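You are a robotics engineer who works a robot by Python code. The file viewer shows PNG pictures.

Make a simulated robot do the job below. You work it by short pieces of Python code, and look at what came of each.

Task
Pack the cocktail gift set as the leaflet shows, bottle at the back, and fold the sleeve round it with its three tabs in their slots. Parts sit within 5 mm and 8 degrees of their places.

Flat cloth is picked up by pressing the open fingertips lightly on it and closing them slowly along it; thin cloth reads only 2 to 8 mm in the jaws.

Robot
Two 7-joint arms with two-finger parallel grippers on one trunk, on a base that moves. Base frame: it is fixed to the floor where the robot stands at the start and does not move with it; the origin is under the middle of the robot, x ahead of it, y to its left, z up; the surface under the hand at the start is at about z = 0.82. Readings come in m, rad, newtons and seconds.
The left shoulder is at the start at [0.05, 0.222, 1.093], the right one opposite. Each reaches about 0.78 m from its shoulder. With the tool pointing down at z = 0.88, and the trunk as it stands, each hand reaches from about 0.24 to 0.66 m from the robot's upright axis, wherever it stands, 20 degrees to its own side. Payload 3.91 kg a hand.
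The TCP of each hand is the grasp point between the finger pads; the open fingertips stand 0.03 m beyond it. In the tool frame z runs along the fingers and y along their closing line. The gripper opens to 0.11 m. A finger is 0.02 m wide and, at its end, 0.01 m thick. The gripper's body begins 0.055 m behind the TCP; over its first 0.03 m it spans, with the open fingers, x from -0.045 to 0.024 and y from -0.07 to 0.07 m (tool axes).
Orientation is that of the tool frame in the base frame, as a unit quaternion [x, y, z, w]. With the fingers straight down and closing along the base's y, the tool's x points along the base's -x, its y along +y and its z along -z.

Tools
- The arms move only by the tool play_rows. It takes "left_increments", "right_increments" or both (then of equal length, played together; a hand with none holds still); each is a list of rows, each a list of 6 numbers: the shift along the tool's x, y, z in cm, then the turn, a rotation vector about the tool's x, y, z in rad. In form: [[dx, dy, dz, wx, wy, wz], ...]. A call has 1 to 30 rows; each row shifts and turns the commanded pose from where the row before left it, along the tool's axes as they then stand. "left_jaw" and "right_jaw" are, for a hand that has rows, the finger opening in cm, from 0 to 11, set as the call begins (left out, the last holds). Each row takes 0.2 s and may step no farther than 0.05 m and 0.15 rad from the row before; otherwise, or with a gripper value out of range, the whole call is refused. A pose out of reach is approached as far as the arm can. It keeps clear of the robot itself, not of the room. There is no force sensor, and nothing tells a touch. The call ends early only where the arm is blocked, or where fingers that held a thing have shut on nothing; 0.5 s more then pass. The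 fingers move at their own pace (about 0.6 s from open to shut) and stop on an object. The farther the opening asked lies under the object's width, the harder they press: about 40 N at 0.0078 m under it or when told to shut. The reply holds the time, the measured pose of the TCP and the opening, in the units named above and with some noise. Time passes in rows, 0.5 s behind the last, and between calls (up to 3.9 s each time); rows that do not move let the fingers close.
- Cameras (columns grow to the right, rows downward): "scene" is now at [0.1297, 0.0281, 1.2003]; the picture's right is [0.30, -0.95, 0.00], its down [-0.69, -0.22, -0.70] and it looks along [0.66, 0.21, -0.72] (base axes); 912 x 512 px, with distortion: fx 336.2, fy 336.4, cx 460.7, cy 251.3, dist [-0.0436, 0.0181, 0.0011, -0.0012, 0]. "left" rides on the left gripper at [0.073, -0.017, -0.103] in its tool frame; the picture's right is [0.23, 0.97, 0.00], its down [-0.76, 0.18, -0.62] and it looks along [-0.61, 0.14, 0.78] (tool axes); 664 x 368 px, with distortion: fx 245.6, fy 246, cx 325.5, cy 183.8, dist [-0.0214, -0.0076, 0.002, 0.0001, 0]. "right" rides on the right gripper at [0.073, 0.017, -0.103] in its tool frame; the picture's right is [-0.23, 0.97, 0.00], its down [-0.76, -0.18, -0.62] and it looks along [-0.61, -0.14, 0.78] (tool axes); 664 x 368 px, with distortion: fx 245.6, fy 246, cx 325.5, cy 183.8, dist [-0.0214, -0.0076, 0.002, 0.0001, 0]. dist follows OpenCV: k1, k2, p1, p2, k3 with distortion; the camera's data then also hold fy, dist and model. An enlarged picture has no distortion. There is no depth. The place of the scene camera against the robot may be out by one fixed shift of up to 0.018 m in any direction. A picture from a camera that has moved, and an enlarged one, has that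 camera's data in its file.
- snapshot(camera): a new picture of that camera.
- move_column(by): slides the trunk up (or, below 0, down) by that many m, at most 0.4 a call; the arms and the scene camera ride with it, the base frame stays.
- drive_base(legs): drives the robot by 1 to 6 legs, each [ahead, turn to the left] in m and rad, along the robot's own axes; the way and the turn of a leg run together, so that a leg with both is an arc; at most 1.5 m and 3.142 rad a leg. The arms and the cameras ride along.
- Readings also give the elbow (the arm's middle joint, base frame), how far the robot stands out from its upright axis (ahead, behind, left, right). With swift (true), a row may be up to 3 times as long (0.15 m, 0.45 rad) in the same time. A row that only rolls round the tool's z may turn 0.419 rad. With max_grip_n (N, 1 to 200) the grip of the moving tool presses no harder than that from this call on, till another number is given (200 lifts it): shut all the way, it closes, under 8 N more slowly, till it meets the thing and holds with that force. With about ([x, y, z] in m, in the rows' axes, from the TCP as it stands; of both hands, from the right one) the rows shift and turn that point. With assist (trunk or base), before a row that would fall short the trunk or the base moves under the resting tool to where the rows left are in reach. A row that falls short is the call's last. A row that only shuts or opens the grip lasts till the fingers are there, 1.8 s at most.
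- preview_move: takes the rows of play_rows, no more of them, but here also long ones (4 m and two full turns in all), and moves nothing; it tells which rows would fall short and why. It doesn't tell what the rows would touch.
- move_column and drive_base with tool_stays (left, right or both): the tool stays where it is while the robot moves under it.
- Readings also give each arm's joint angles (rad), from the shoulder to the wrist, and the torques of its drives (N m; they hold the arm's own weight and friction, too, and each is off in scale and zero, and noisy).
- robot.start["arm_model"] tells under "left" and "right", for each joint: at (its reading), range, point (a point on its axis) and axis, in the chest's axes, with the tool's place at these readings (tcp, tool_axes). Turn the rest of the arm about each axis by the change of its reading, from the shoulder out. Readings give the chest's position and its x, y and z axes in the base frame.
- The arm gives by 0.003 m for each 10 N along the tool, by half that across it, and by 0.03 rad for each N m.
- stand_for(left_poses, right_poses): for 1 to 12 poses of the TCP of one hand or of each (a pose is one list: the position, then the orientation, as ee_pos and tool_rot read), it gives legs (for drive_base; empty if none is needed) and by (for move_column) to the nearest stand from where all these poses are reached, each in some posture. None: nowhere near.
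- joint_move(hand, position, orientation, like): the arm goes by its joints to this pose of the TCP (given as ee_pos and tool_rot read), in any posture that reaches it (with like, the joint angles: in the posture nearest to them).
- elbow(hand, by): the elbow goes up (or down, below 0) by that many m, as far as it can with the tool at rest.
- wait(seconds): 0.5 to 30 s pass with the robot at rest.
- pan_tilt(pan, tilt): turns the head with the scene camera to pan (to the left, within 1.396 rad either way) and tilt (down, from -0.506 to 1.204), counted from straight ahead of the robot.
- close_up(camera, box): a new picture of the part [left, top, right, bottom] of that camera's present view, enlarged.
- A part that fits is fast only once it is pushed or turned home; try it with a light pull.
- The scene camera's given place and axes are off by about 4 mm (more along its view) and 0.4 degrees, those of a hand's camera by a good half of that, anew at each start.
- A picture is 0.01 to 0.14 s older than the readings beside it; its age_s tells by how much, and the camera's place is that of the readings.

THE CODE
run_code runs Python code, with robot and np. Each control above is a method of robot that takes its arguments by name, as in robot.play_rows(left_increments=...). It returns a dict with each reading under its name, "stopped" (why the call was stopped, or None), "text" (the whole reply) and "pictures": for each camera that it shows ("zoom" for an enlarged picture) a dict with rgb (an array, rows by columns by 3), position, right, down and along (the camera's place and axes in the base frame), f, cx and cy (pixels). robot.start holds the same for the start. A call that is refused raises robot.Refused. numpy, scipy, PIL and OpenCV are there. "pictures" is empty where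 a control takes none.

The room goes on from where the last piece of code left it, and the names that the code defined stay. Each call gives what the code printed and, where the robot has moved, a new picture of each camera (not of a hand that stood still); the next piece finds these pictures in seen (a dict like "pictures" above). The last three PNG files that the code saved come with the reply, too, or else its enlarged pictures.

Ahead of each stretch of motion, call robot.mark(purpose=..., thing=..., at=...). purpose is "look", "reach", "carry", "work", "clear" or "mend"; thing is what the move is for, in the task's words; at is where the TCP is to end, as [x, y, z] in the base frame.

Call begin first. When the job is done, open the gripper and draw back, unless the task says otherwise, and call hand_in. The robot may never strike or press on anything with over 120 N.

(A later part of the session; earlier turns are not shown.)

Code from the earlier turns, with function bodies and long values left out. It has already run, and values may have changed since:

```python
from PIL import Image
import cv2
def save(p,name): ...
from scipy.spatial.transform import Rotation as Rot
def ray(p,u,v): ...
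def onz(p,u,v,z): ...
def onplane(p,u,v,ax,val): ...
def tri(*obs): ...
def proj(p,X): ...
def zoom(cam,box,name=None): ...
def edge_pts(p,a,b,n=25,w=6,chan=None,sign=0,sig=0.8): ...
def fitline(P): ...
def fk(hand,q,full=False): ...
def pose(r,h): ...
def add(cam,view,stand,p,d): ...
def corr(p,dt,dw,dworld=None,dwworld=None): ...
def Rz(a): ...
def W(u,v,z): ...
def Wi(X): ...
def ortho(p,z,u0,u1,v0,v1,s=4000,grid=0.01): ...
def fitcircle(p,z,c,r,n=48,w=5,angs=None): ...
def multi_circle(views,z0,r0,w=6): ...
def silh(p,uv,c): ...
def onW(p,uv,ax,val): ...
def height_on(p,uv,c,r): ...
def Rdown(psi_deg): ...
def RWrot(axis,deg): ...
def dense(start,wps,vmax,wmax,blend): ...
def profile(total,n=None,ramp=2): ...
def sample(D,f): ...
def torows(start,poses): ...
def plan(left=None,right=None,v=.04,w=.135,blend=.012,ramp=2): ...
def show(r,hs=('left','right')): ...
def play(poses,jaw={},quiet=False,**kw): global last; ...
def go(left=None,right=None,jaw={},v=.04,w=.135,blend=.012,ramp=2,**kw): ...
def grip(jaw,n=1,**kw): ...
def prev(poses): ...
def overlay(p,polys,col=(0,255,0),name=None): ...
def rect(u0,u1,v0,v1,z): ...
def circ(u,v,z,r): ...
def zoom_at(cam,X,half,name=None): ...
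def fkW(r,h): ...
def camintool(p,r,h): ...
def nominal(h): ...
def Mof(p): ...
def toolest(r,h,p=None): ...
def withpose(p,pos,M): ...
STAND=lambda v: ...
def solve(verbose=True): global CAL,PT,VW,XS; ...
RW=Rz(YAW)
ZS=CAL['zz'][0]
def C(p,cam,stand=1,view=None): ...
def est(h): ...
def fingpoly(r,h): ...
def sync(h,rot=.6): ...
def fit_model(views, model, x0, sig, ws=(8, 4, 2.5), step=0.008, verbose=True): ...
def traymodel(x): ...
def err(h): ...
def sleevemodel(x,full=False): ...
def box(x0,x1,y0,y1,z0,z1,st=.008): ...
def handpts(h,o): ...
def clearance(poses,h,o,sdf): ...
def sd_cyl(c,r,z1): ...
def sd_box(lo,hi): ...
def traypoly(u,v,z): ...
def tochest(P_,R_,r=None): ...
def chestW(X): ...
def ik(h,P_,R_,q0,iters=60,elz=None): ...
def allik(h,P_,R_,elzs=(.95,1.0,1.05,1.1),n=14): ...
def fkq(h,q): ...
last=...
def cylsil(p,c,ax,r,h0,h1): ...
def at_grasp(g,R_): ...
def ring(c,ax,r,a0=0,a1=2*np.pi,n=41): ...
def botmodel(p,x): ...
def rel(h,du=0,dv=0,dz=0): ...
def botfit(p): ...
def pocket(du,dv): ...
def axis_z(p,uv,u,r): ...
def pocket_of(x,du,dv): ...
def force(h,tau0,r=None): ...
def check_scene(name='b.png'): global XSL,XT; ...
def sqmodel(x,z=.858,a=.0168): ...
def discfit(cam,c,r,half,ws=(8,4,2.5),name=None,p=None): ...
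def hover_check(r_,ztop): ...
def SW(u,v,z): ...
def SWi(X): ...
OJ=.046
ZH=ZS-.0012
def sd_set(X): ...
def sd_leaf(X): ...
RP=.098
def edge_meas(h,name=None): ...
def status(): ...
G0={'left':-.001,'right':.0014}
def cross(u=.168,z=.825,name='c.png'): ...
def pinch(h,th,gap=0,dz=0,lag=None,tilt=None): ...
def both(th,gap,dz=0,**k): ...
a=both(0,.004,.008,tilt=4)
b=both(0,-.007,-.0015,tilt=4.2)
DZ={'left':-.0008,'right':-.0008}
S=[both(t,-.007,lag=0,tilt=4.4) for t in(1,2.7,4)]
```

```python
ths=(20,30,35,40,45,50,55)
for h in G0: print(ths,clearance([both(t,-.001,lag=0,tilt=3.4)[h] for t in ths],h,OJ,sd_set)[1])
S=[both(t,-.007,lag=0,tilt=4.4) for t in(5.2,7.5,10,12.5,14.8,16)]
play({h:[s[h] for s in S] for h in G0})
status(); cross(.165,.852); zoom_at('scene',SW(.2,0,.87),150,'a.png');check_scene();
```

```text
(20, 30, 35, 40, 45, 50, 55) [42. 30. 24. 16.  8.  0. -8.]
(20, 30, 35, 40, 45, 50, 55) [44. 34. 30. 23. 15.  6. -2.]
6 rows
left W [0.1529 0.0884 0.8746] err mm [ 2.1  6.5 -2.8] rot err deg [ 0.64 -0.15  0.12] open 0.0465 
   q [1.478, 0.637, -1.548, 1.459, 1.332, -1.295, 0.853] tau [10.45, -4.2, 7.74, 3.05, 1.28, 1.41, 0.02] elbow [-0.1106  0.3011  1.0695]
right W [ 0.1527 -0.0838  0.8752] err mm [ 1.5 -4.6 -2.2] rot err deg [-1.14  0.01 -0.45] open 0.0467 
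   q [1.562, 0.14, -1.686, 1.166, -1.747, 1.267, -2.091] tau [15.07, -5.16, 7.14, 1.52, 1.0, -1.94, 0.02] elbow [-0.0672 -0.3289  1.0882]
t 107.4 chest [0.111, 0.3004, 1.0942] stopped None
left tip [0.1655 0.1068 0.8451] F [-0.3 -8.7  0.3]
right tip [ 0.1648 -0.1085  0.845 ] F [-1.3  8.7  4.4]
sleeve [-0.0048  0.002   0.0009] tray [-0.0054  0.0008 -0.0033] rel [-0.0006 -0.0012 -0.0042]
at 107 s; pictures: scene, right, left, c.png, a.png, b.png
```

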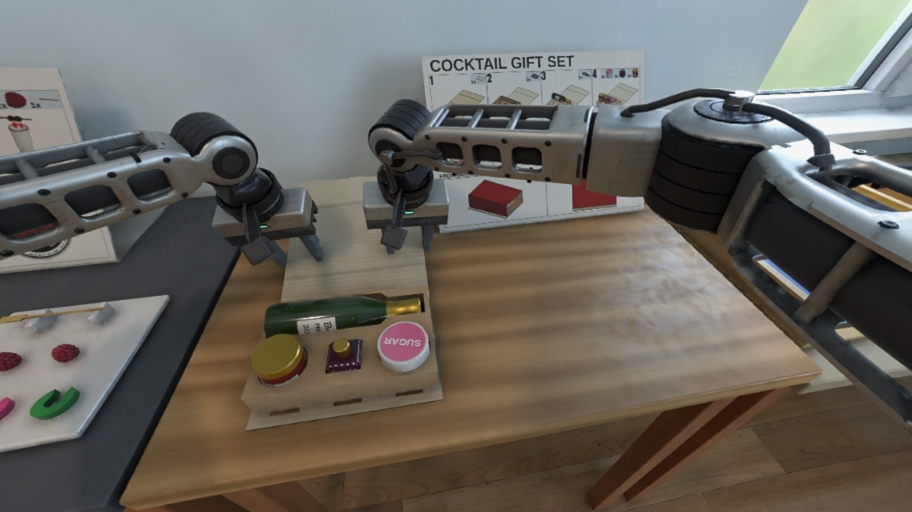

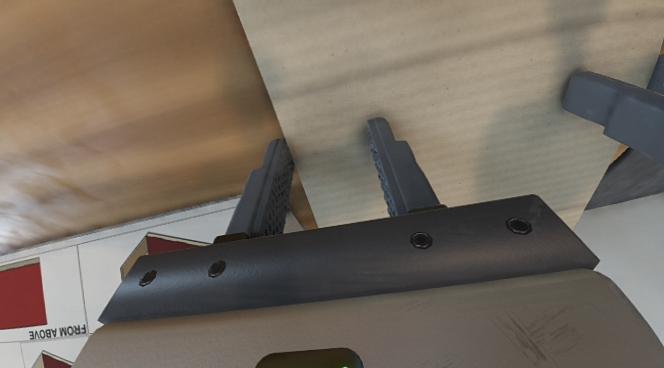

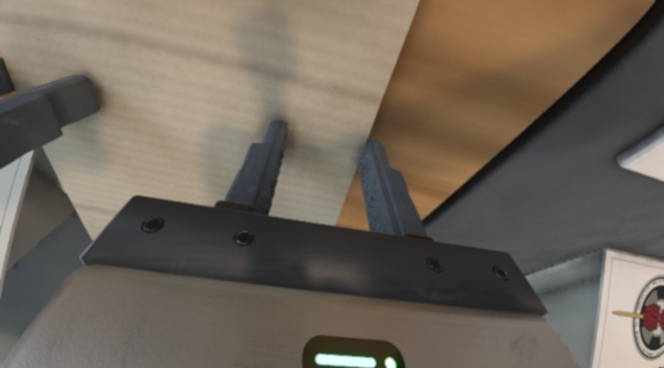

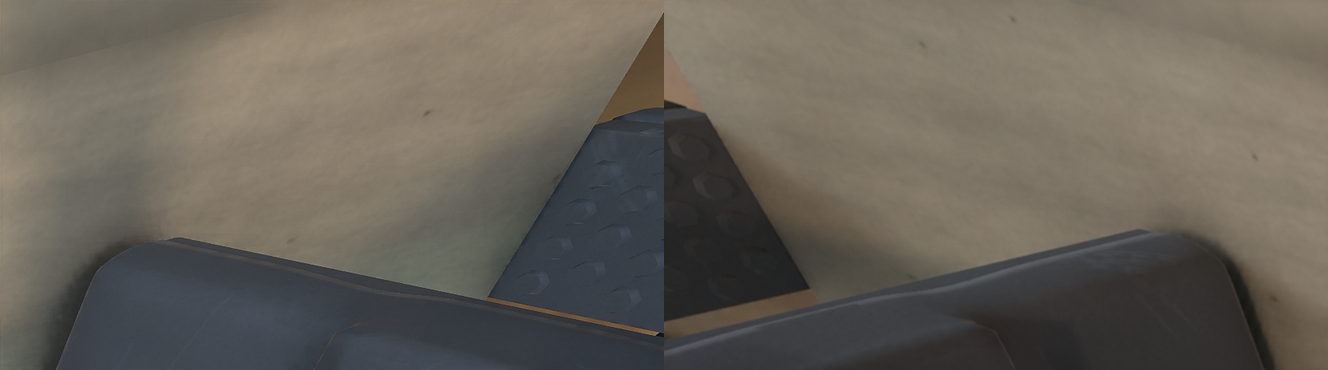

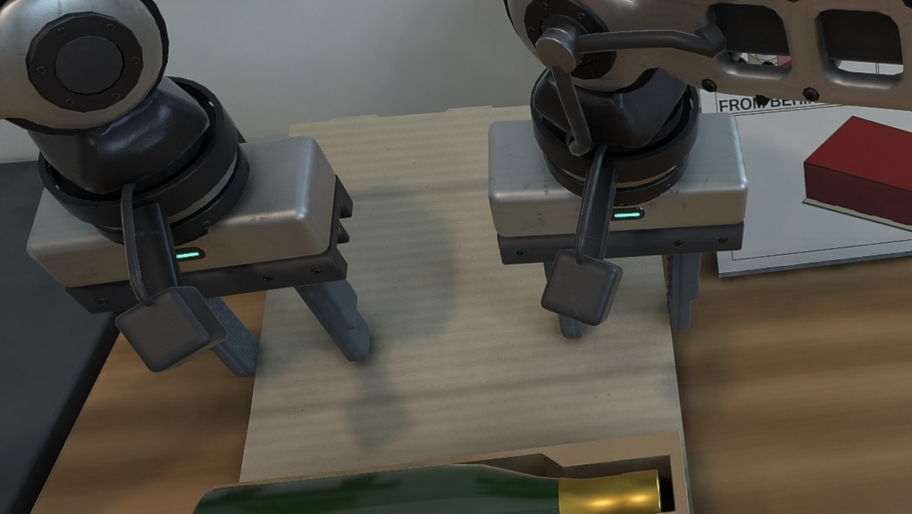

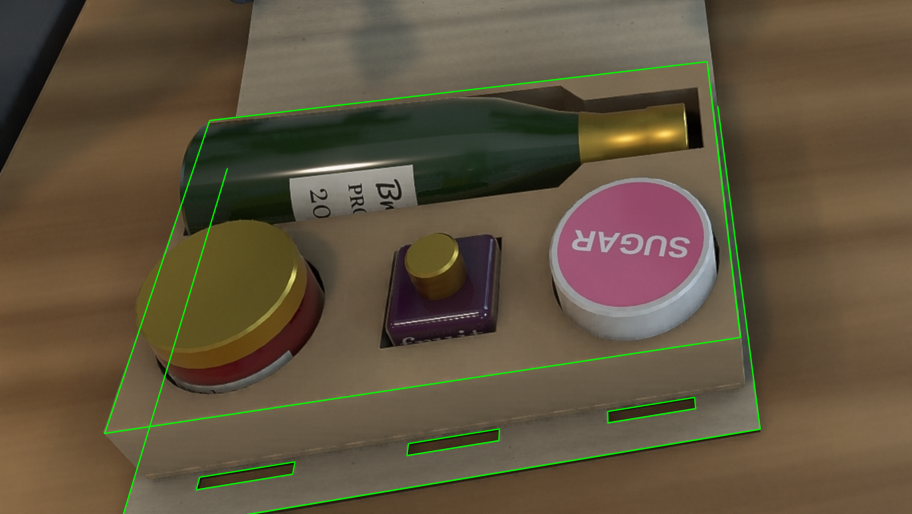

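```python
LB,LT,LF=.0652,.1402,.062
def chain(t1,t2,t3):
    a=np.radians(np.cumsum([t1,t2,t3])); p=[np.array([.07,ZH])]
    for l,x in zip((LB,LT,LF),a): p.append(p[-1]+l*np.array([np.cos(x),np.sin(x)]))
    return p,a
def chainmodel(x,side=1,which=(0,1,2)):
    p,a=chain(*x[:3]); L=[]
    for i in which:
        n=side*.0012*np.array([-np.sin(a[i]),np.cos(a[i])]); A_,B_=p[i]+n,p[i+1]+n
        for v in(.108,-.108): L.append([SW(A_[0],v,A_[1]),SW(B_[0],v,B_[1])])
        if i==2:
            E=B_+.0025*np.array([np.cos(a[2]),np.sin(a[2])])
            for v0,v1 in((.108,.086),(.054,.016),(-.016,-.054),(-.086,-.108)): L.append([SW(B_[0],v0,B_[1]),SW(B_[0],v1,B_[1])])
            for v in(-.07,0,.07): L.append([SW(E[0],v-.012,E[1]),SW(E[0],v+.012,E[1])])
    return L
def subdiv(Ls,st=.006): return [[a+(b-a)*f for a,b in zip(L[:-1],L[1:]) for f in np.linspace(0,1,max(2,int(np.linalg.norm(b-a)/st)))] for L in Ls]
def overlay(p,polys,col=(0,255,0),name=None):
    im=p['rgb'].copy()
    for L in subdiv(polys):
        L=np.array(L); L=L[(L-p['position'])@p['along']>.02]
        if len(L)>1: cv2.polylines(im,[(proj(p,L)*16).round().astype(np.int32)],False,col,1,cv2.LINE_AA,4)
    if name: Image.fromarray(im).save(name)
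    return im
pS=zoom_at('scene',SW(.2,0,.87),150); pL=zoom_at('left',SW(.15,0,.84),300); pR=zoom_at('right',SW(.15,0,.84),300)
xa=fit_model([pS],chainmodel,[14.5,0,0],[10,10,10],ws=(12,6,3))
overlay(pS,chainmodel(xa),name='a.png')
pa_=zoom_at('right',SW(.165,.108,.845),56); pb_=zoom_at('left',SW(.165,-.108,.845),56)
Image.fromarray(np.hstack([cv2.resize(pa_['rgb'][60:330,440:],None,fx=3,fy=3,interpolation=cv2.INTER_CUBIC),np.clip(cv2.resize(pb_['rgb'][60:330,:224],None,fx=3,fy=3,interpolation=cv2.INTER_CUBIC)*1.6,0,255).astype(np.uint8)])).save('c.png')
zoom_at('scene',SW(.16,.108,.845),40,'b.png');
```

```text
fit [13.3011  2.819   0.5026] n 55 inl 53
at 107 s; pictures: a.png, c.png, b.png
```

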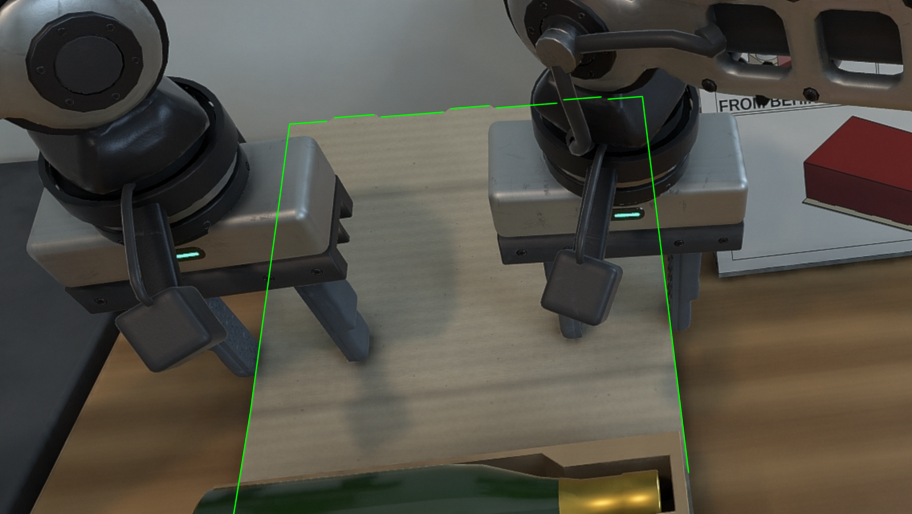

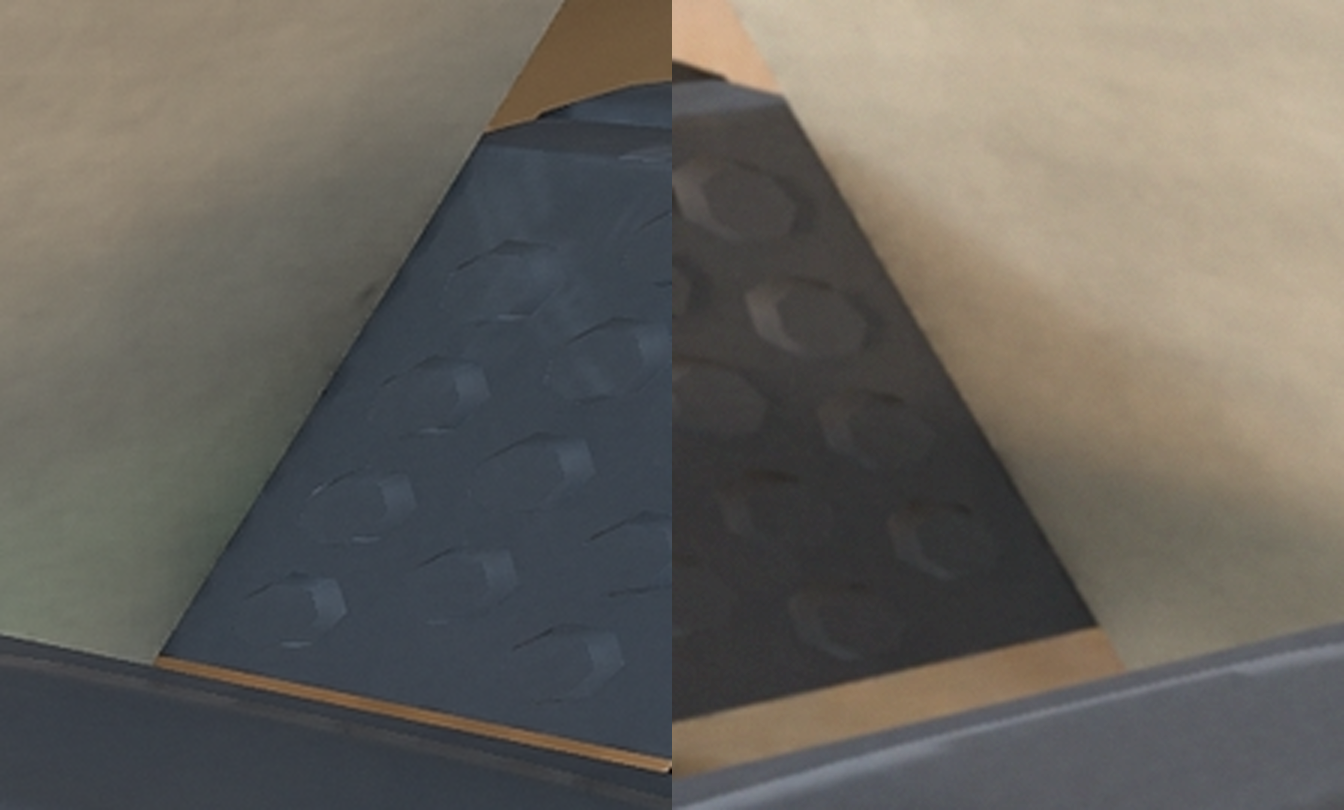

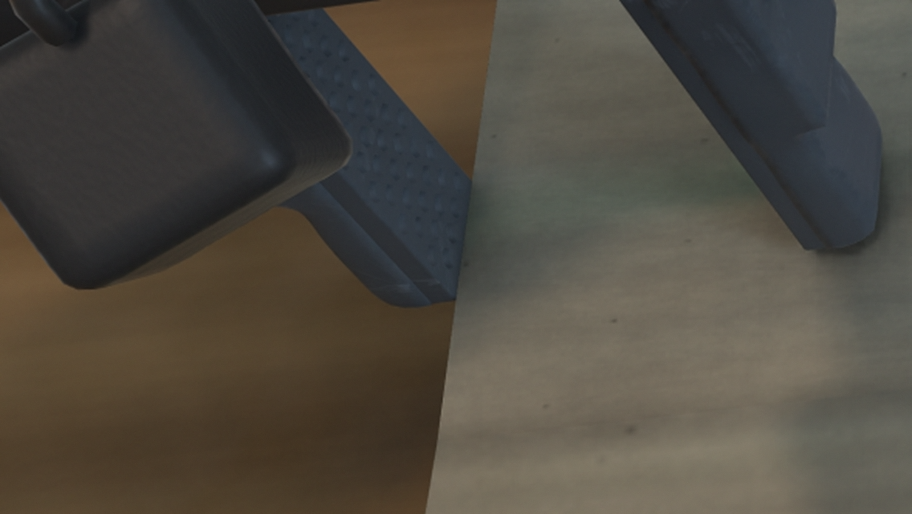

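```python
S=[both(t,-.0075,lag=0,tilt=4.4) for t in(17.3,20,23,26,29,32,35,38,40)]
r=prev({h:[s[h] for s in S]+[both(t,-.0075,lag=0,tilt=4.4)[h] for t in(50,58)] for h in G0})
play({h:[s[h] for s in S] for h in G0})
status(); cross(.15,.884); check_scene(None)
pS=zoom_at('scene',SW(.15,0,.92),230)
xa=fit_model([pS],chainmodel,[37,3,0],[10,10,10],ws=(12,6,3))
overlay(pS,chainmodel(xa),name='a.png');
```

```text
every row is in reach
9 rows
left W [0.1208 0.0813 0.9062] err mm [ 1.   0.3 -1. ] rot err deg [-0.09  0.01 -0.16] open 0.0451 
   q [1.477, 0.834, -1.592, 1.941, 0.843, -1.164, 1.248] tau [8.97, -0.08, 6.36, 0.35, -0.53, 0.18, 0.04] elbow [-0.1448  0.3483  1.0738]
right W [ 0.1198 -0.0793  0.906 ] err mm [-0.2 -0.2 -1.2] rot err deg [-0.07 -0.25 -0.2 ] open 0.0454 
   q [1.667, 0.265, -1.815, 1.674, -2.224, 1.199, -1.564] tau [12.98, -0.06, 5.2, -1.4, -0.54, -0.26, 0.02] elbow [-0.0758 -0.3661  1.1177]
t 109.7 chest [0.1095, 0.3006, 1.0924] stopped None
left tip [0.1451 0.0993 0.8834] F [ 4.2 -0.5 -1.2]
right tip [ 0.1447 -0.1015  0.883 ] F [1.9 0.2 2.2]
sleeve [-0.0051  0.0015 -0.0077] tray [-0.0055  0.0005 -0.0132] rel [-0.0004 -0.001  -0.0056]
fit [ 4.8079 54.1439  2.2311] n 32 inl 24
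at 110 s; pictures: scene, right, left, c.png, a.png
```

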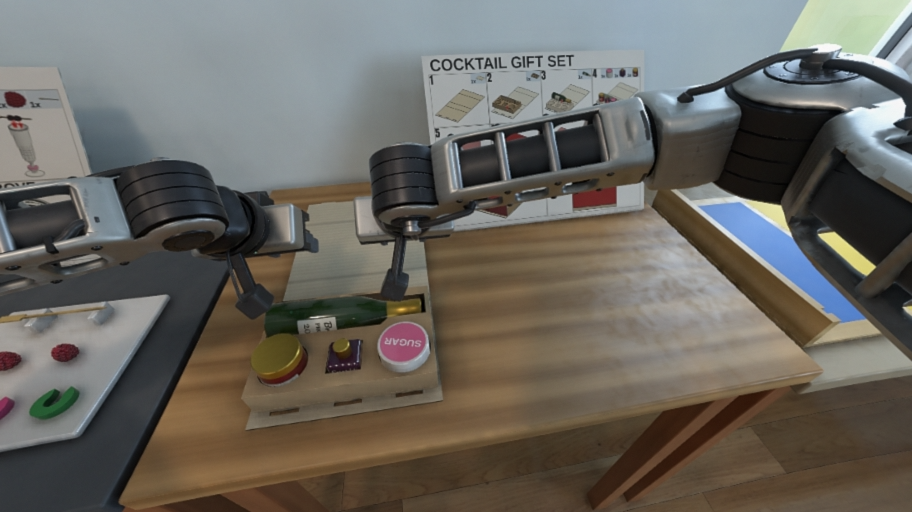

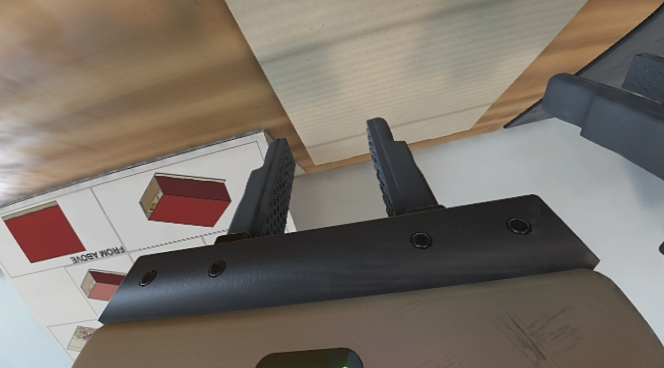

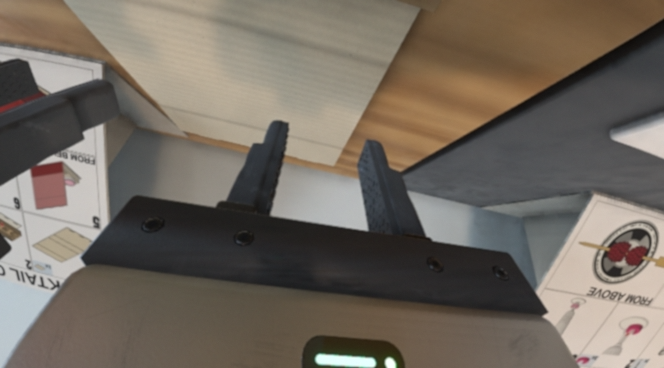

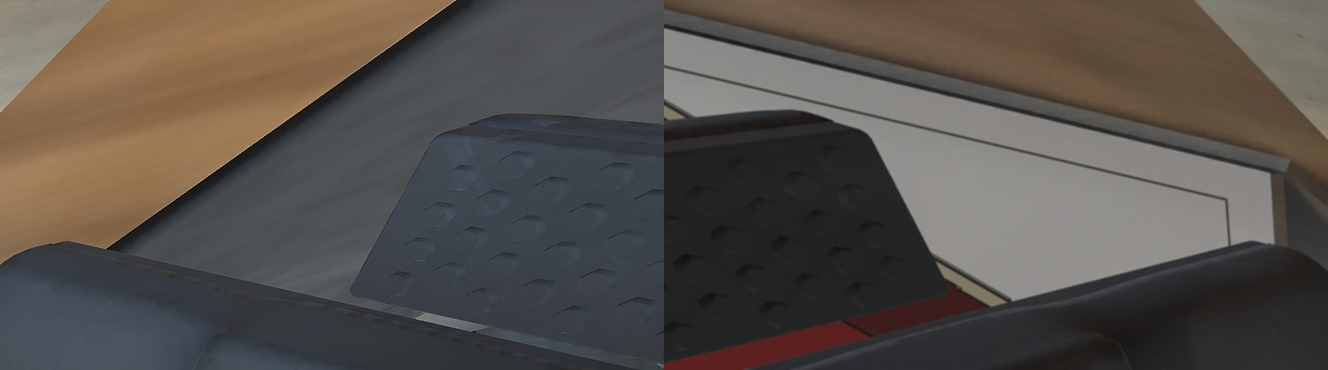

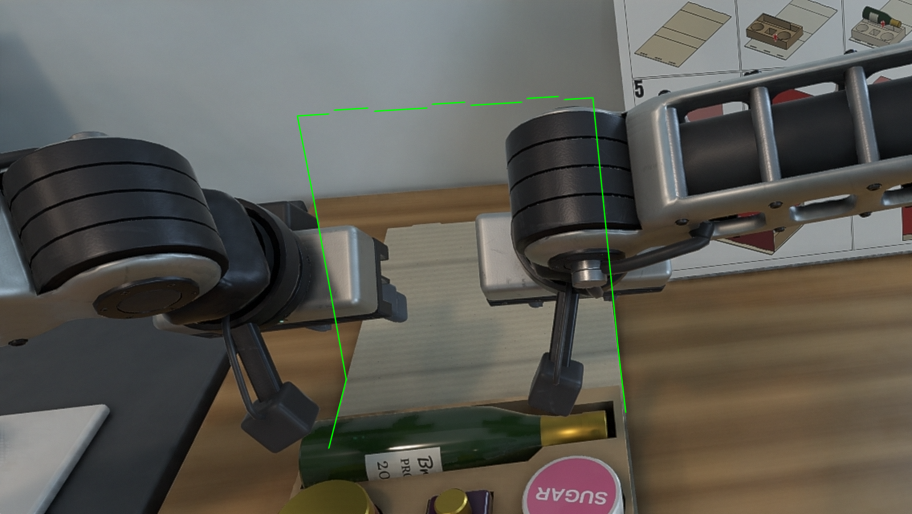

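```python
pS=zoom_at('scene',SW(.22,0,.84),110); pL=zoom_at('left',SW(.22,0,.83),230); pR=zoom_at('right',SW(.22,0,.83),230)
for p in(pS,pL,pR):
    xa=fit_model([p],lambda x:chainmodel([x[0],0,0]),[2.5],[10],ws=(14,8,4,2.5))
xa=fit_model([pS,pL,pR],chainmodel,[xa[0],0,0],[10,10,10],ws=(6,3))
overlay(pS,chainmodel(xa),name='a.png');overlay(pL,chainmodel(xa),name='b.png');overlay(pR,chainmodel(xa),name='c.png'); print(chain(*xa))
```

```text
fit [3.5039] n 43 inl 40
fit [3.3734] n 65 inl 28
fit [3.1653] n 69 inl 67
fit [ 4.1575 -1.6127  1.836 ] n 182 inl 116
([array([0.07  , 0.8208]), array([0.135 , 0.8255]), array([0.2751, 0.8317]), array([0.3369, 0.8365])], array([0.0726, 0.0444, 0.0765]))
at 110 s; pictures: a.png, b.png, c.png
```

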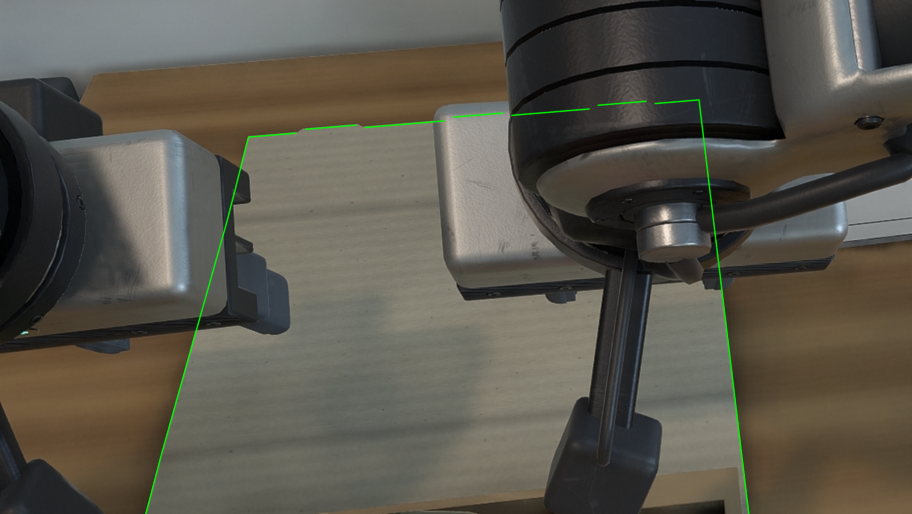

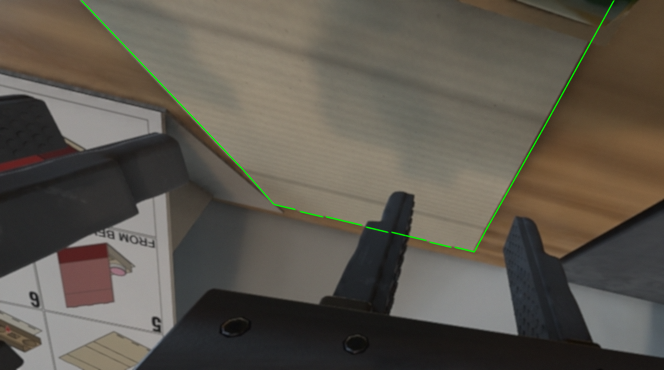

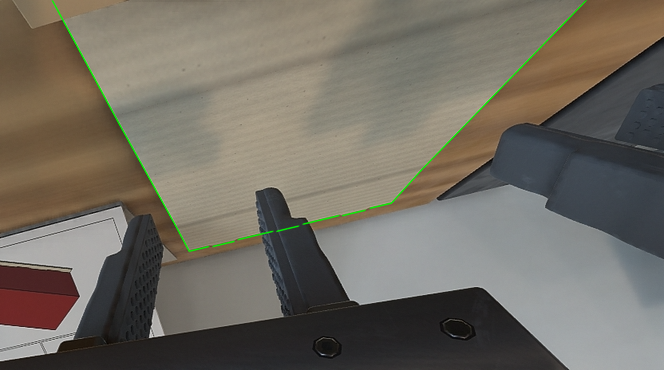

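```python
XSL=np.array([-.0045,.0013,-.0077])
def SWrot(axis,deg): return Rot.from_rotvec(RW@Rz(XSL[2])@np.array(axis,float)*np.radians(deg)).as_matrix()
RP=.118; OJ=.065; DP=.0052; TH0=3.3
def pinch(h,th,gap=0,dz=0,lag=None,tilt=None):
    s=1 if h=='left' else -1
    if lag is None: lag=np.interp(th,[0,45,90],[0,1.5,22])
    if tilt is None: tilt=np.interp(th,[6,45],[9,15])
    R_=SWrot([0,1,0],-(th-lag))@SWrot([1,0,0],-s*tilt)@Rdown(180+np.degrees(XSL[2]))
    t=np.radians(th); c=SW(.07+RP*np.cos(t)+.0012*np.sin(t),s*(.108+gap),ZH+RP*np.sin(t)-.0012*np.cos(t)+dz)
    return (c-R_@np.array([0,s*OJ/2,.03-DP]),R_)
G0={'left':0.,'right':0.}; DZ={'left':.0008,'right':.0008}
ths=(3.3,15,30,45,60,70,80,85,90)
seq={h:[both(TH0,.007,.012)[h]]+[both(t,-.008)[h] for t in ths] for h in G0}
r=prev(seq)
for h in G0: print(clearance(seq[h],h,OJ,sd_set))
print(clearance(seq['right'],'right',OJ,sd_leaf))
assert r['text'].startswith('every')
robot.mark(purpose="mend",thing="sleeve's side edges",at=pinch('right',TH0)[0].tolist())
a=both(12,.008,.012);b=both(TH0,.007,.005)
go(left=[a['left'],b['left']],right=[a['right'],b['right']],v=.018,w=.1,blend=.006,jaw={'left':6.45,'right':6.45})
TAU={h:last[h+'_joint torques'] for h in G0}; status()
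def edge_meas(h,th,name=None):
    s=1 if h=='left' else -1; T,R_=est(h); c=SWi(T+R_@np.array([0,s*last[h+'_opening']/2,.03-DP])); t=np.radians(th)
    E=lambda r,v:SW(.07+r*np.cos(t),v,ZS+r*np.sin(t))
    p=zoom_at(h,E(RP-.02,s*.108),130)
    m=lambda x:[[E(RP-.07,x[0]-.05*x[1]),E(RP-.015,x[0])]]
    x=fit_model([p],m,[s*.108,0],[.01,.1],ws=(12,6,3),step=.002,verbose=False)
    print(h,'pad pt',c,'edge v',x)
    if name: overlay(p,m(x)+fingpoly(last,h),name=name)
    return c,x
mL=edge_meas('left',TH0,'a.png');mR=edge_meas('right',TH0,'b.png')
```

```text
every row is in reach
[[12.  0. 22. 49. 72. 78. 72. 66. 61. 58.]
 [73. 62. 53. 41. 26. 22. 15. 11. 15. 19.]]
[[12.  0. 22. 49. 72. 79. 73. 66. 63. 59.]
 [73. 62. 55. 47. 32. 28. 22. 14. 16. 18.]]
[[ 32.  28.  41.  66.  96. 128. 149. 169. 178. 186.]
 [ 48.  42.  75. 121. 165. 200. 224. 243. 251. 258.]]
9 rows
left W [0.1826 0.0866 0.8641] err mm [ 0.2 -0.1  2.4] rot err deg [-0.26 -0.24 -0.43] open 0.0641 
   q [1.456, 0.45, -1.497, 0.99, 1.58, -1.401, 0.52] tau [11.83, 0.21, 5.15, 0.68, -0.03, 0.23, 0.05] elbow [-0.0862  0.2485  1.0647]
right W [ 0.1814 -0.0872  0.8616] err mm [ 0.4 -0.3 -0.1] rot err deg [ 0.23 -0.08 -0.14] open 0.0645 
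   q [1.503, -0.031, -1.611, 0.635, -1.489, 1.353, -2.494] tau [16.03, -0.25, 1.86, -0.31, 0.0, -0.42, 0.11] elbow [-0.0683 -0.2775  1.0702]
t 112.0 chest [0.1094, 0.3006, 1.0924] stopped None
left tip [0.1876 0.1133 0.8283] F [0. 0. 0.]
right tip [ 0.1878 -0.1145  0.8272] F [0. 0. 0.]
left pad pt [0.1873 0.1141 0.8335] edge v [ 0.1071 -0.0012]
right pad pt [ 0.1875 -0.1153  0.8323] edge v [-0.1084  0.0003]
at 112 s; pictures: scene, right, left, a.png, b.png
```

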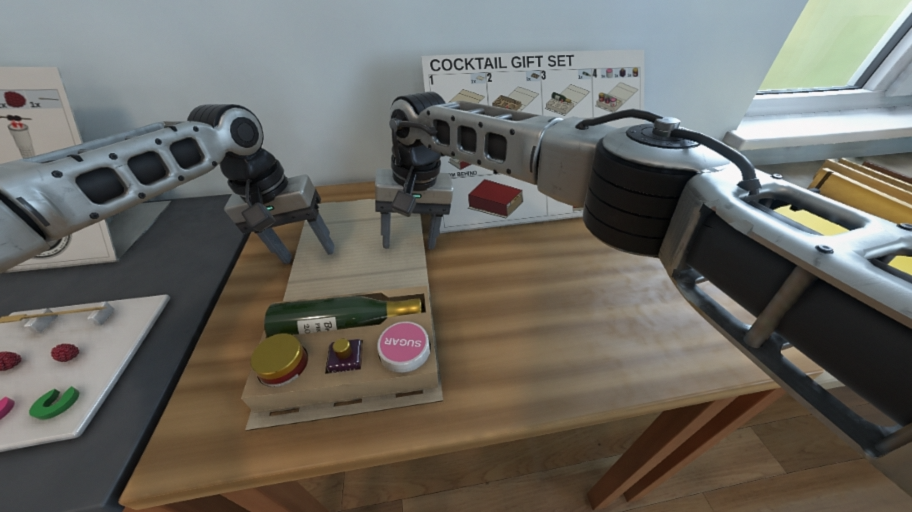

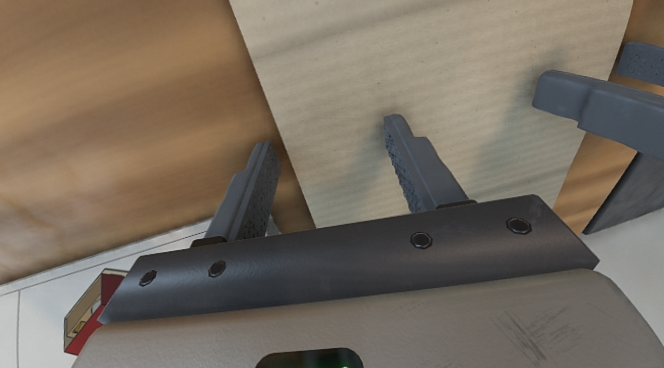

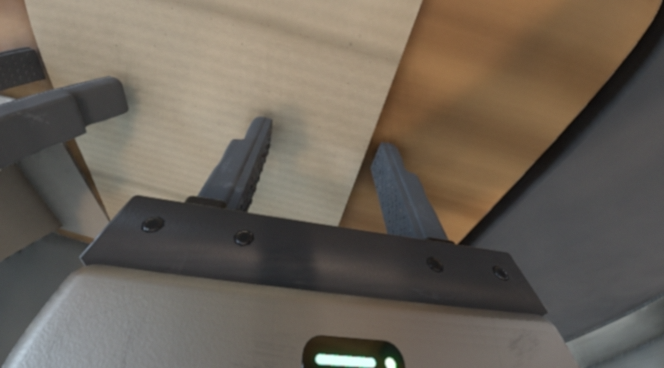

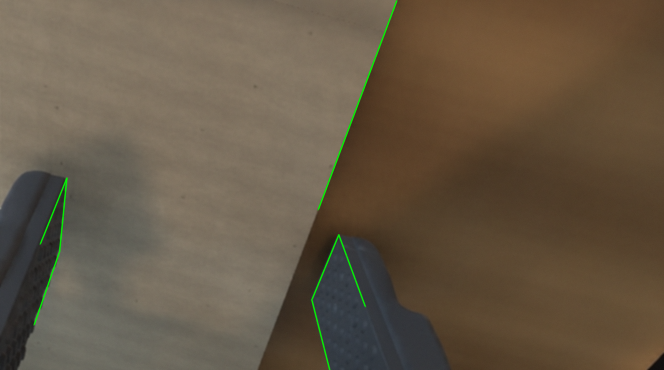

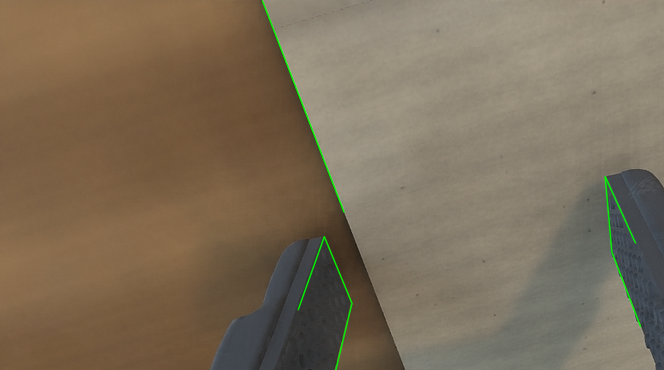

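```python
DZ={'left':.0,'right':.0007}
a=both(TH0,.003,-.0002);b=both(TH0,-.008,0,tilt=9.6)
go(left=[a['left'],b['left']],right=[a['right'],b['right']],v=.004,blend=.0008)
status(); cross(.19,.83); mL=edge_meas('left',TH0,'a.png');mR=edge_meas('right',TH0,'b.png')
pS=zoom_at('scene',SW(.22,0,.84),110);xa=fit_model([pS],lambda x:chainmodel([x[0],0,0]),[3.3],[10],ws=(14,8,4,2.5))
```

```text
7 rows
left W [0.1826 0.0796 0.8568] err mm [0.4 7.6 0.6] rot err deg [ 1.47 -0.05  0.19] open 0.0656 
   q [1.463, 0.424, -1.534, 0.976, 1.587, -1.386, 0.543] tau [11.93, -5.85, 6.38, 3.49, 2.27, 1.17, 0.05] elbow [-0.08    0.2431  1.062 ]
right W [ 0.1835 -0.0785  0.8568] err mm [ 2.4 -6.3 -0.1] rot err deg [-1.16 -0.16 -0.78] open 0.0659 
   q [1.492, -0.08, -1.616, 0.571, -1.496, 1.349, -2.499] tau [15.58, -5.84, 3.55, 1.19, 1.41, -1.8, -0.01] elbow [-0.0705 -0.2599  1.0702]
t 113.5 chest [0.1091, 0.3007, 1.0929] stopped None
left tip [0.1876 0.1076 0.8223] F [ -1.9 -11.2   0. ]
right tip [ 0.1883 -0.1065  0.8219] F [ 1.4  9.3 -1.5]
left pad pt [0.1873 0.1083 0.8274] edge v [0.1085 0.0046]
right pad pt [ 0.188  -0.1073  0.827 ] edge v [-0.1078  0.0032]
fit [3.2379] n 47 inl 9
at 114 s; pictures: scene, right, left, c.png, a.png, b.png
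```

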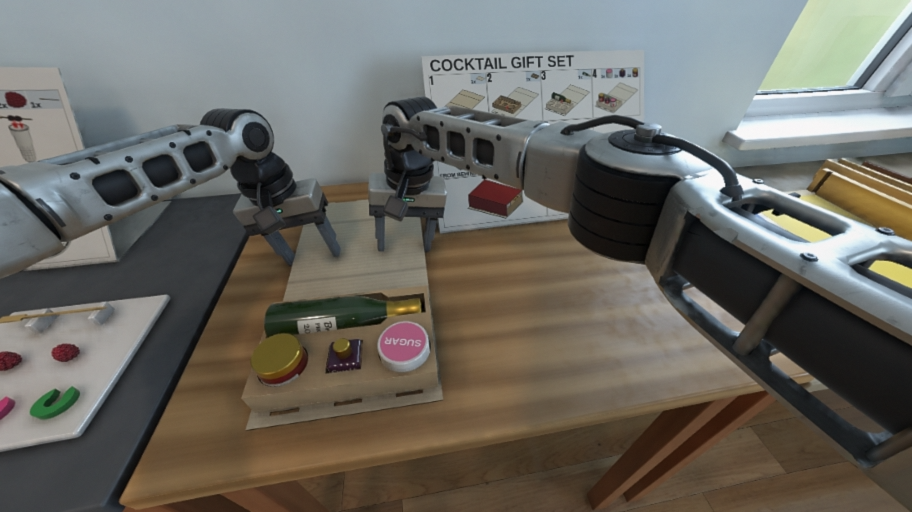

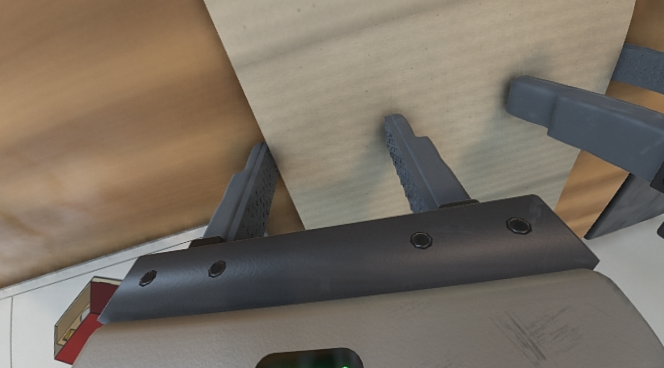

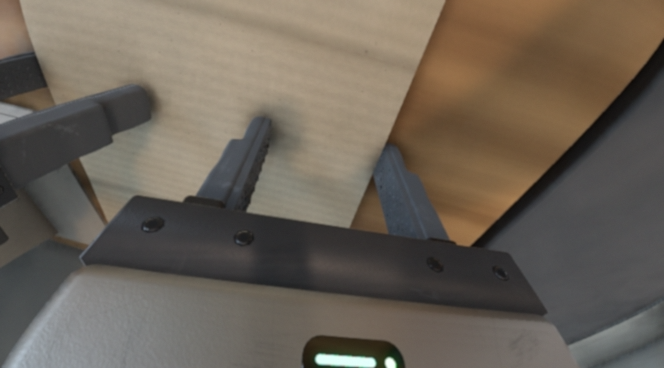

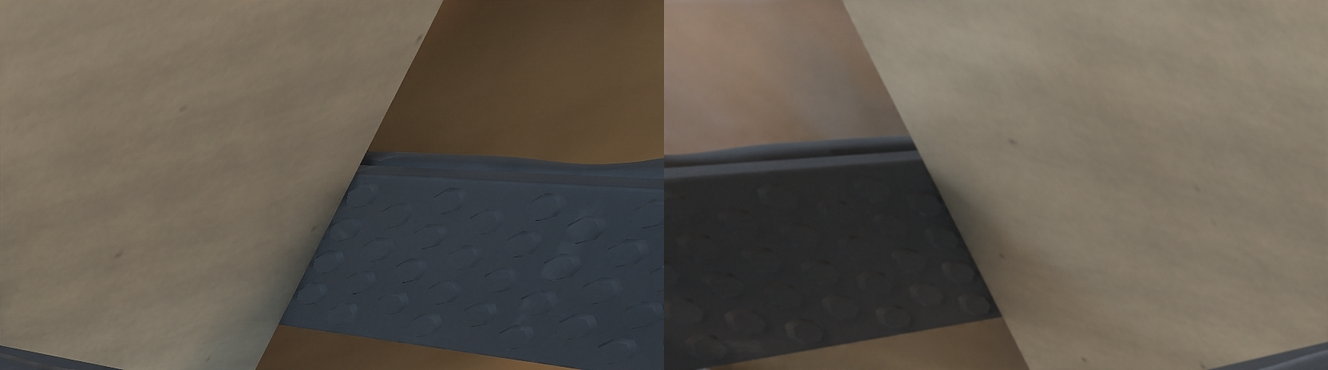

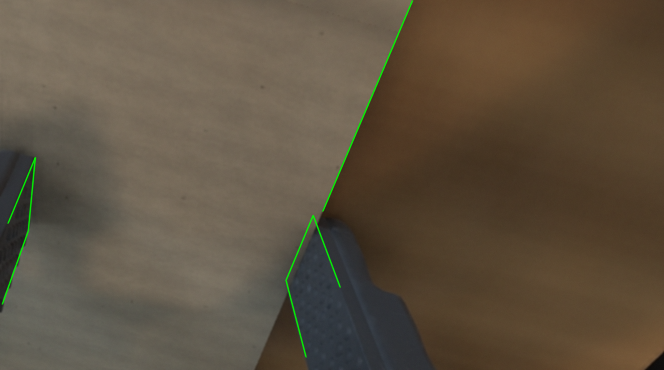

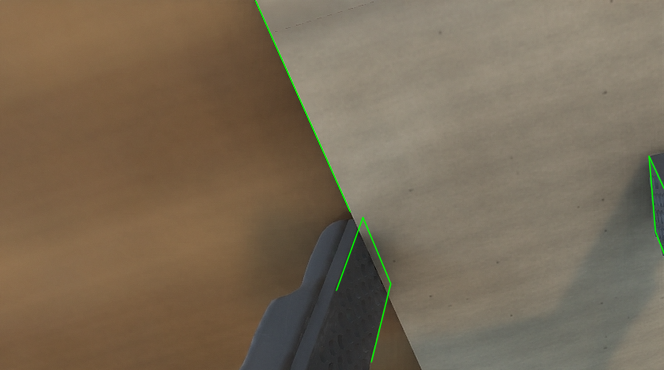

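```python
def swing(ths,gap=-.008):
    S=[both(t,gap,tilt=np.interp(t,[5,42],[9.6,15.5]),lag=np.interp(t,[3,20,45,90],[0,1,1.5,22])) for t in ths]
    return play({h:[s[h] for s in S] for h in G0})
swing((4.5,7,10.5,14.5,18.5,22.5,26.5,30.5,34.5,38,40.5,42))
status(); cross(.165,.9); check_scene(None)
pS=zoom_at('scene',SW(.15,0,.93),230)
xa=fit_model([pS],lambda x:chainmodel([x[0],0,0]),[41],[10],ws=(14,8,4,2.5))
xa=fit_model([pS],chainmodel,[xa[0],0,0],[3,3,3],ws=(6,3))
overlay(pS,chainmodel(xa),name='a.png');
```

```text
12 rows
left W [0.1348 0.0818 0.9215] err mm [ 1.4  6.3 -2.1] rot err deg [0.61 0.14 0.55] open 0.0656 
   q [1.452, 0.901, -1.525, 1.878, 1.0, -0.956, 1.049] tau [8.82, -3.9, 6.88, 4.3, 0.79, 1.96, 0.07] elbow [-0.16    0.3607  1.0712]
right W [ 0.1346 -0.0812  0.9221] err mm [ 2.4 -6.2 -2.2] rot err deg [-1.03  0.14 -1.3 ] open 0.0659 
   q [1.662, 0.365, -1.785, 1.688, -2.208, 1.009, -1.653] tau [14.44, -5.9, 8.81, 2.2, -0.47, -2.87, 0.09] elbow [-0.0819 -0.3948  1.1143]
t 116.4 chest [0.1113, 0.2999, 1.0933] stopped None
left tip [0.1634 0.1059 0.894 ] F [ 0.2 -9.6 -0.7]
right tip [ 0.1631 -0.1068  0.8935] F [-0.3 10.6  5.3]
sleeve [-0.0057  0.0012 -0.007 ] tray [-0.0064 -0.0002 -0.0121] rel [-0.0007 -0.0014 -0.0051]
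fit [41.956] n 68 inl 41
fit [38.5655  3.9486  2.1821] n 68 inl 58
at 116 s; pictures: scene, right, left, c.png, a.png
```

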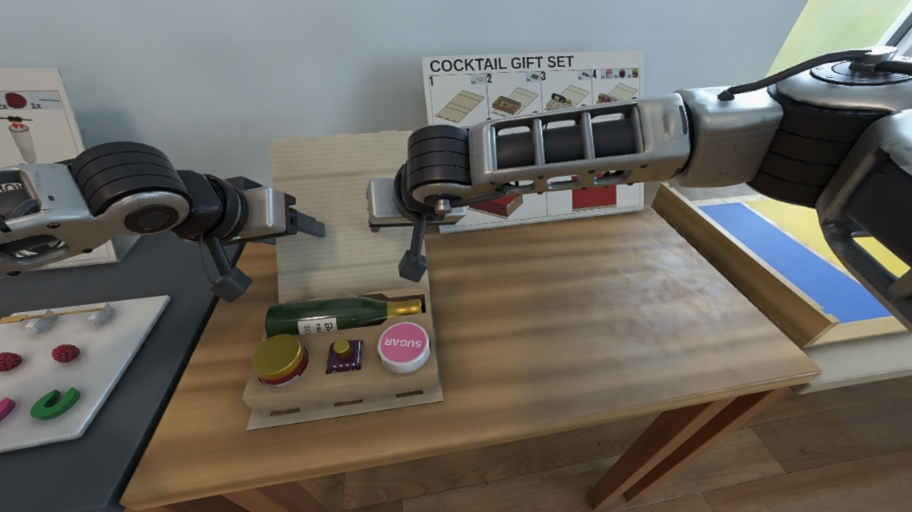

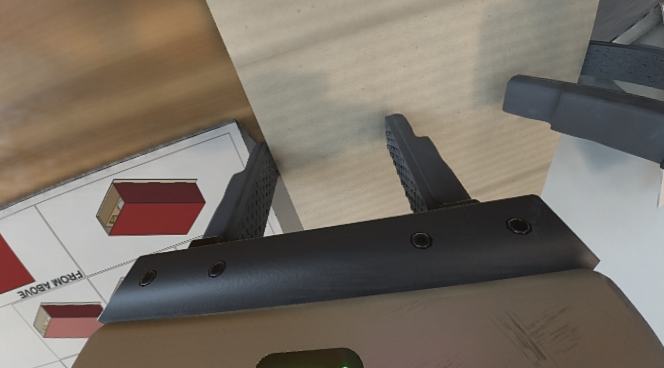

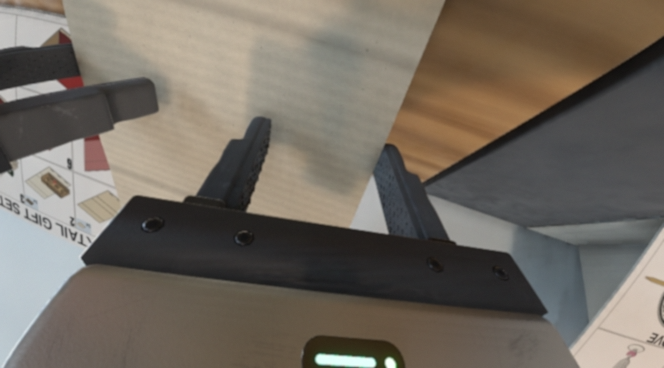

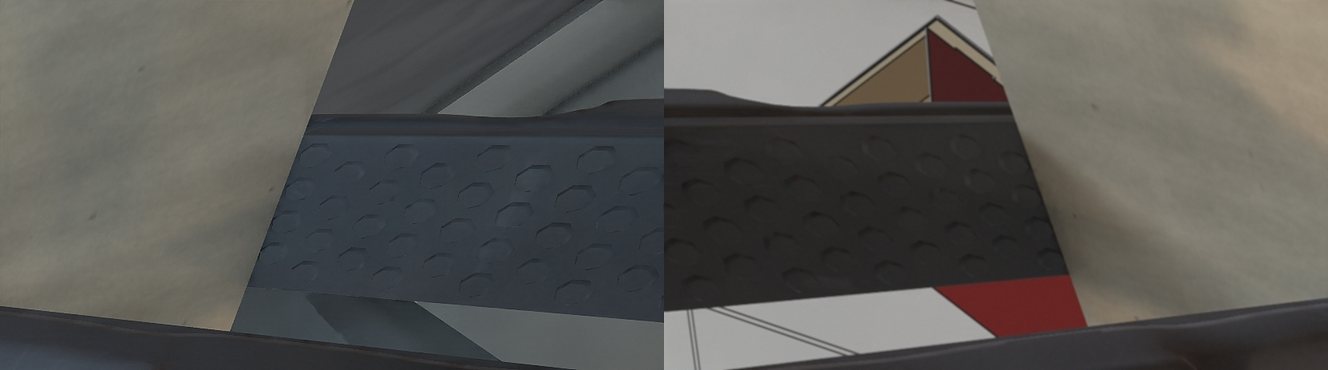

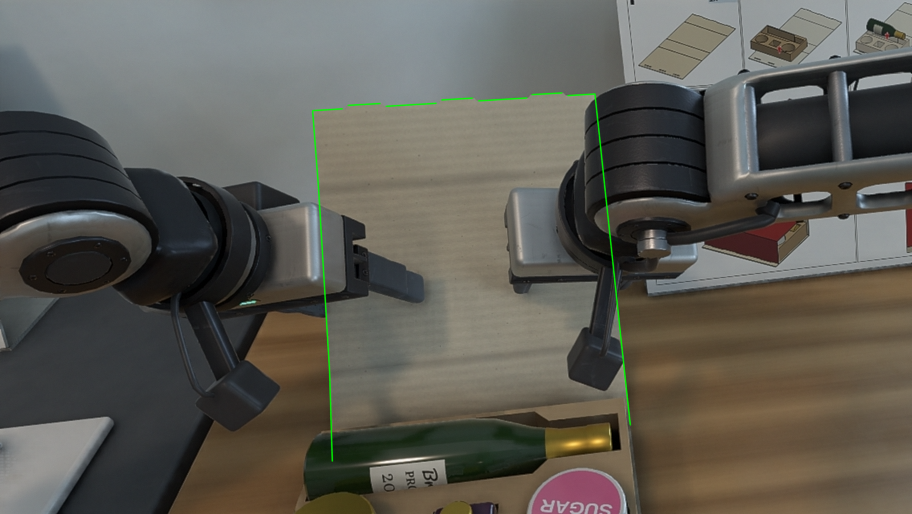

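```python
def swposes(ths,gap=-.008):
    S=[both(t,gap,tilt=np.interp(t,[42,80],[15.5,26]),lag=np.interp(t,[42,55,90],[1.5,2.5,17])) for t in ths]
    return {h:[s[h] for s in S] for h in G0}
ths=(43.5,46.5,50.5,54.5,58.5,62.5,66.5,70.5,74.5,78.5,82,85,87.5,89)
seq=swposes(ths); prev(seq)
for h in G0:
    print(clearance(swposes(ths,0)[h],h,OJ,sd_set)[1])
    q=last[h+'_joint angles']
    for i,(P_,R_) in enumerate(seq[h]):
        q,e,m,el=ik(h,P_,R_,q)
        if i%2: print(h,q.round(2),round(e,4),round(m,2),el.round(2))
```

```text
right hand would fall short: row 9, 10, 11, 12, 13 (row 9: joint 5 at its end (1 is at the shoulder); short by 0.006 m and 0.035 rad; another posture of the arm reaches the last pose; with assist the robot looks for a place from which the rows are in reach)
[27. 25. 20. 17. 14. 13. 11. 10. 12. 16. 18. 16. 14. 14.]
left [ 1.43  0.94 -1.52  1.97  0.9  -0.91  1.11] 0.0 0.55 [-0.17  0.37  1.07]
left [ 1.37  1.02 -1.5   2.09  0.71 -0.84  1.2 ] 0.0 0.43 [-0.19  0.38  1.06]
left [ 1.33  1.09 -1.49  2.17  0.57 -0.79  1.26] 0.0 0.34 [-0.21  0.4   1.06]
left [ 1.26  1.16 -1.47  2.25  0.42 -0.73  1.33] 0.0 0.26 [-0.22  0.41  1.05]
left [ 1.18  1.22 -1.45  2.32  0.24 -0.67  1.41] 0.0 0.19 [-0.24  0.41  1.05]
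left [ 1.1   1.26 -1.43  2.37  0.05 -0.66  1.5 ] 0.0 0.14 [-0.26  0.42  1.05]
left [ 1.05  1.27 -1.42  2.4  -0.07 -0.67  1.55] 0.0 0.11 [-0.26  0.42  1.04]
[34. 31. 26. 21. 20. 17. 16. 14. 12. 15. 17. 16. 14. 14.]
right [ 1.66  0.39 -1.78  1.78 -2.32  1.   -1.58] 0.0 0.54 [-0.08 -0.4   1.11]
right [ 1.64  0.44 -1.8   1.91 -2.54  1.03 -1.46] 0.0 0.32 [-0.09 -0.42  1.11]
right [ 1.62  0.48 -1.8   2.01 -2.69  1.05 -1.4 ] 0.0 0.17 [-0.09 -0.43  1.1 ]
right [ 1.59  0.51 -1.81  2.1  -2.84  1.09 -1.35] 0.0 0.02 [-0.1  -0.44  1.09]
right [ 1.62  0.53 -1.9   2.18 -2.86  1.12 -1.25] 0.0338 0.0 [-0.1  -0.44  1.1 ]
right [ 1.94  0.35 -2.25  2.24 -2.86  1.18 -0.84] 0.0604 0.0 [-0.1  -0.39  1.18]
right [ 2.29 -0.12 -2.57  2.27 -2.86  1.23 -0.2 ] 0.0442 0.0 [-0.13 -0.26  1.27]
at 116 s; pictures: scene
```

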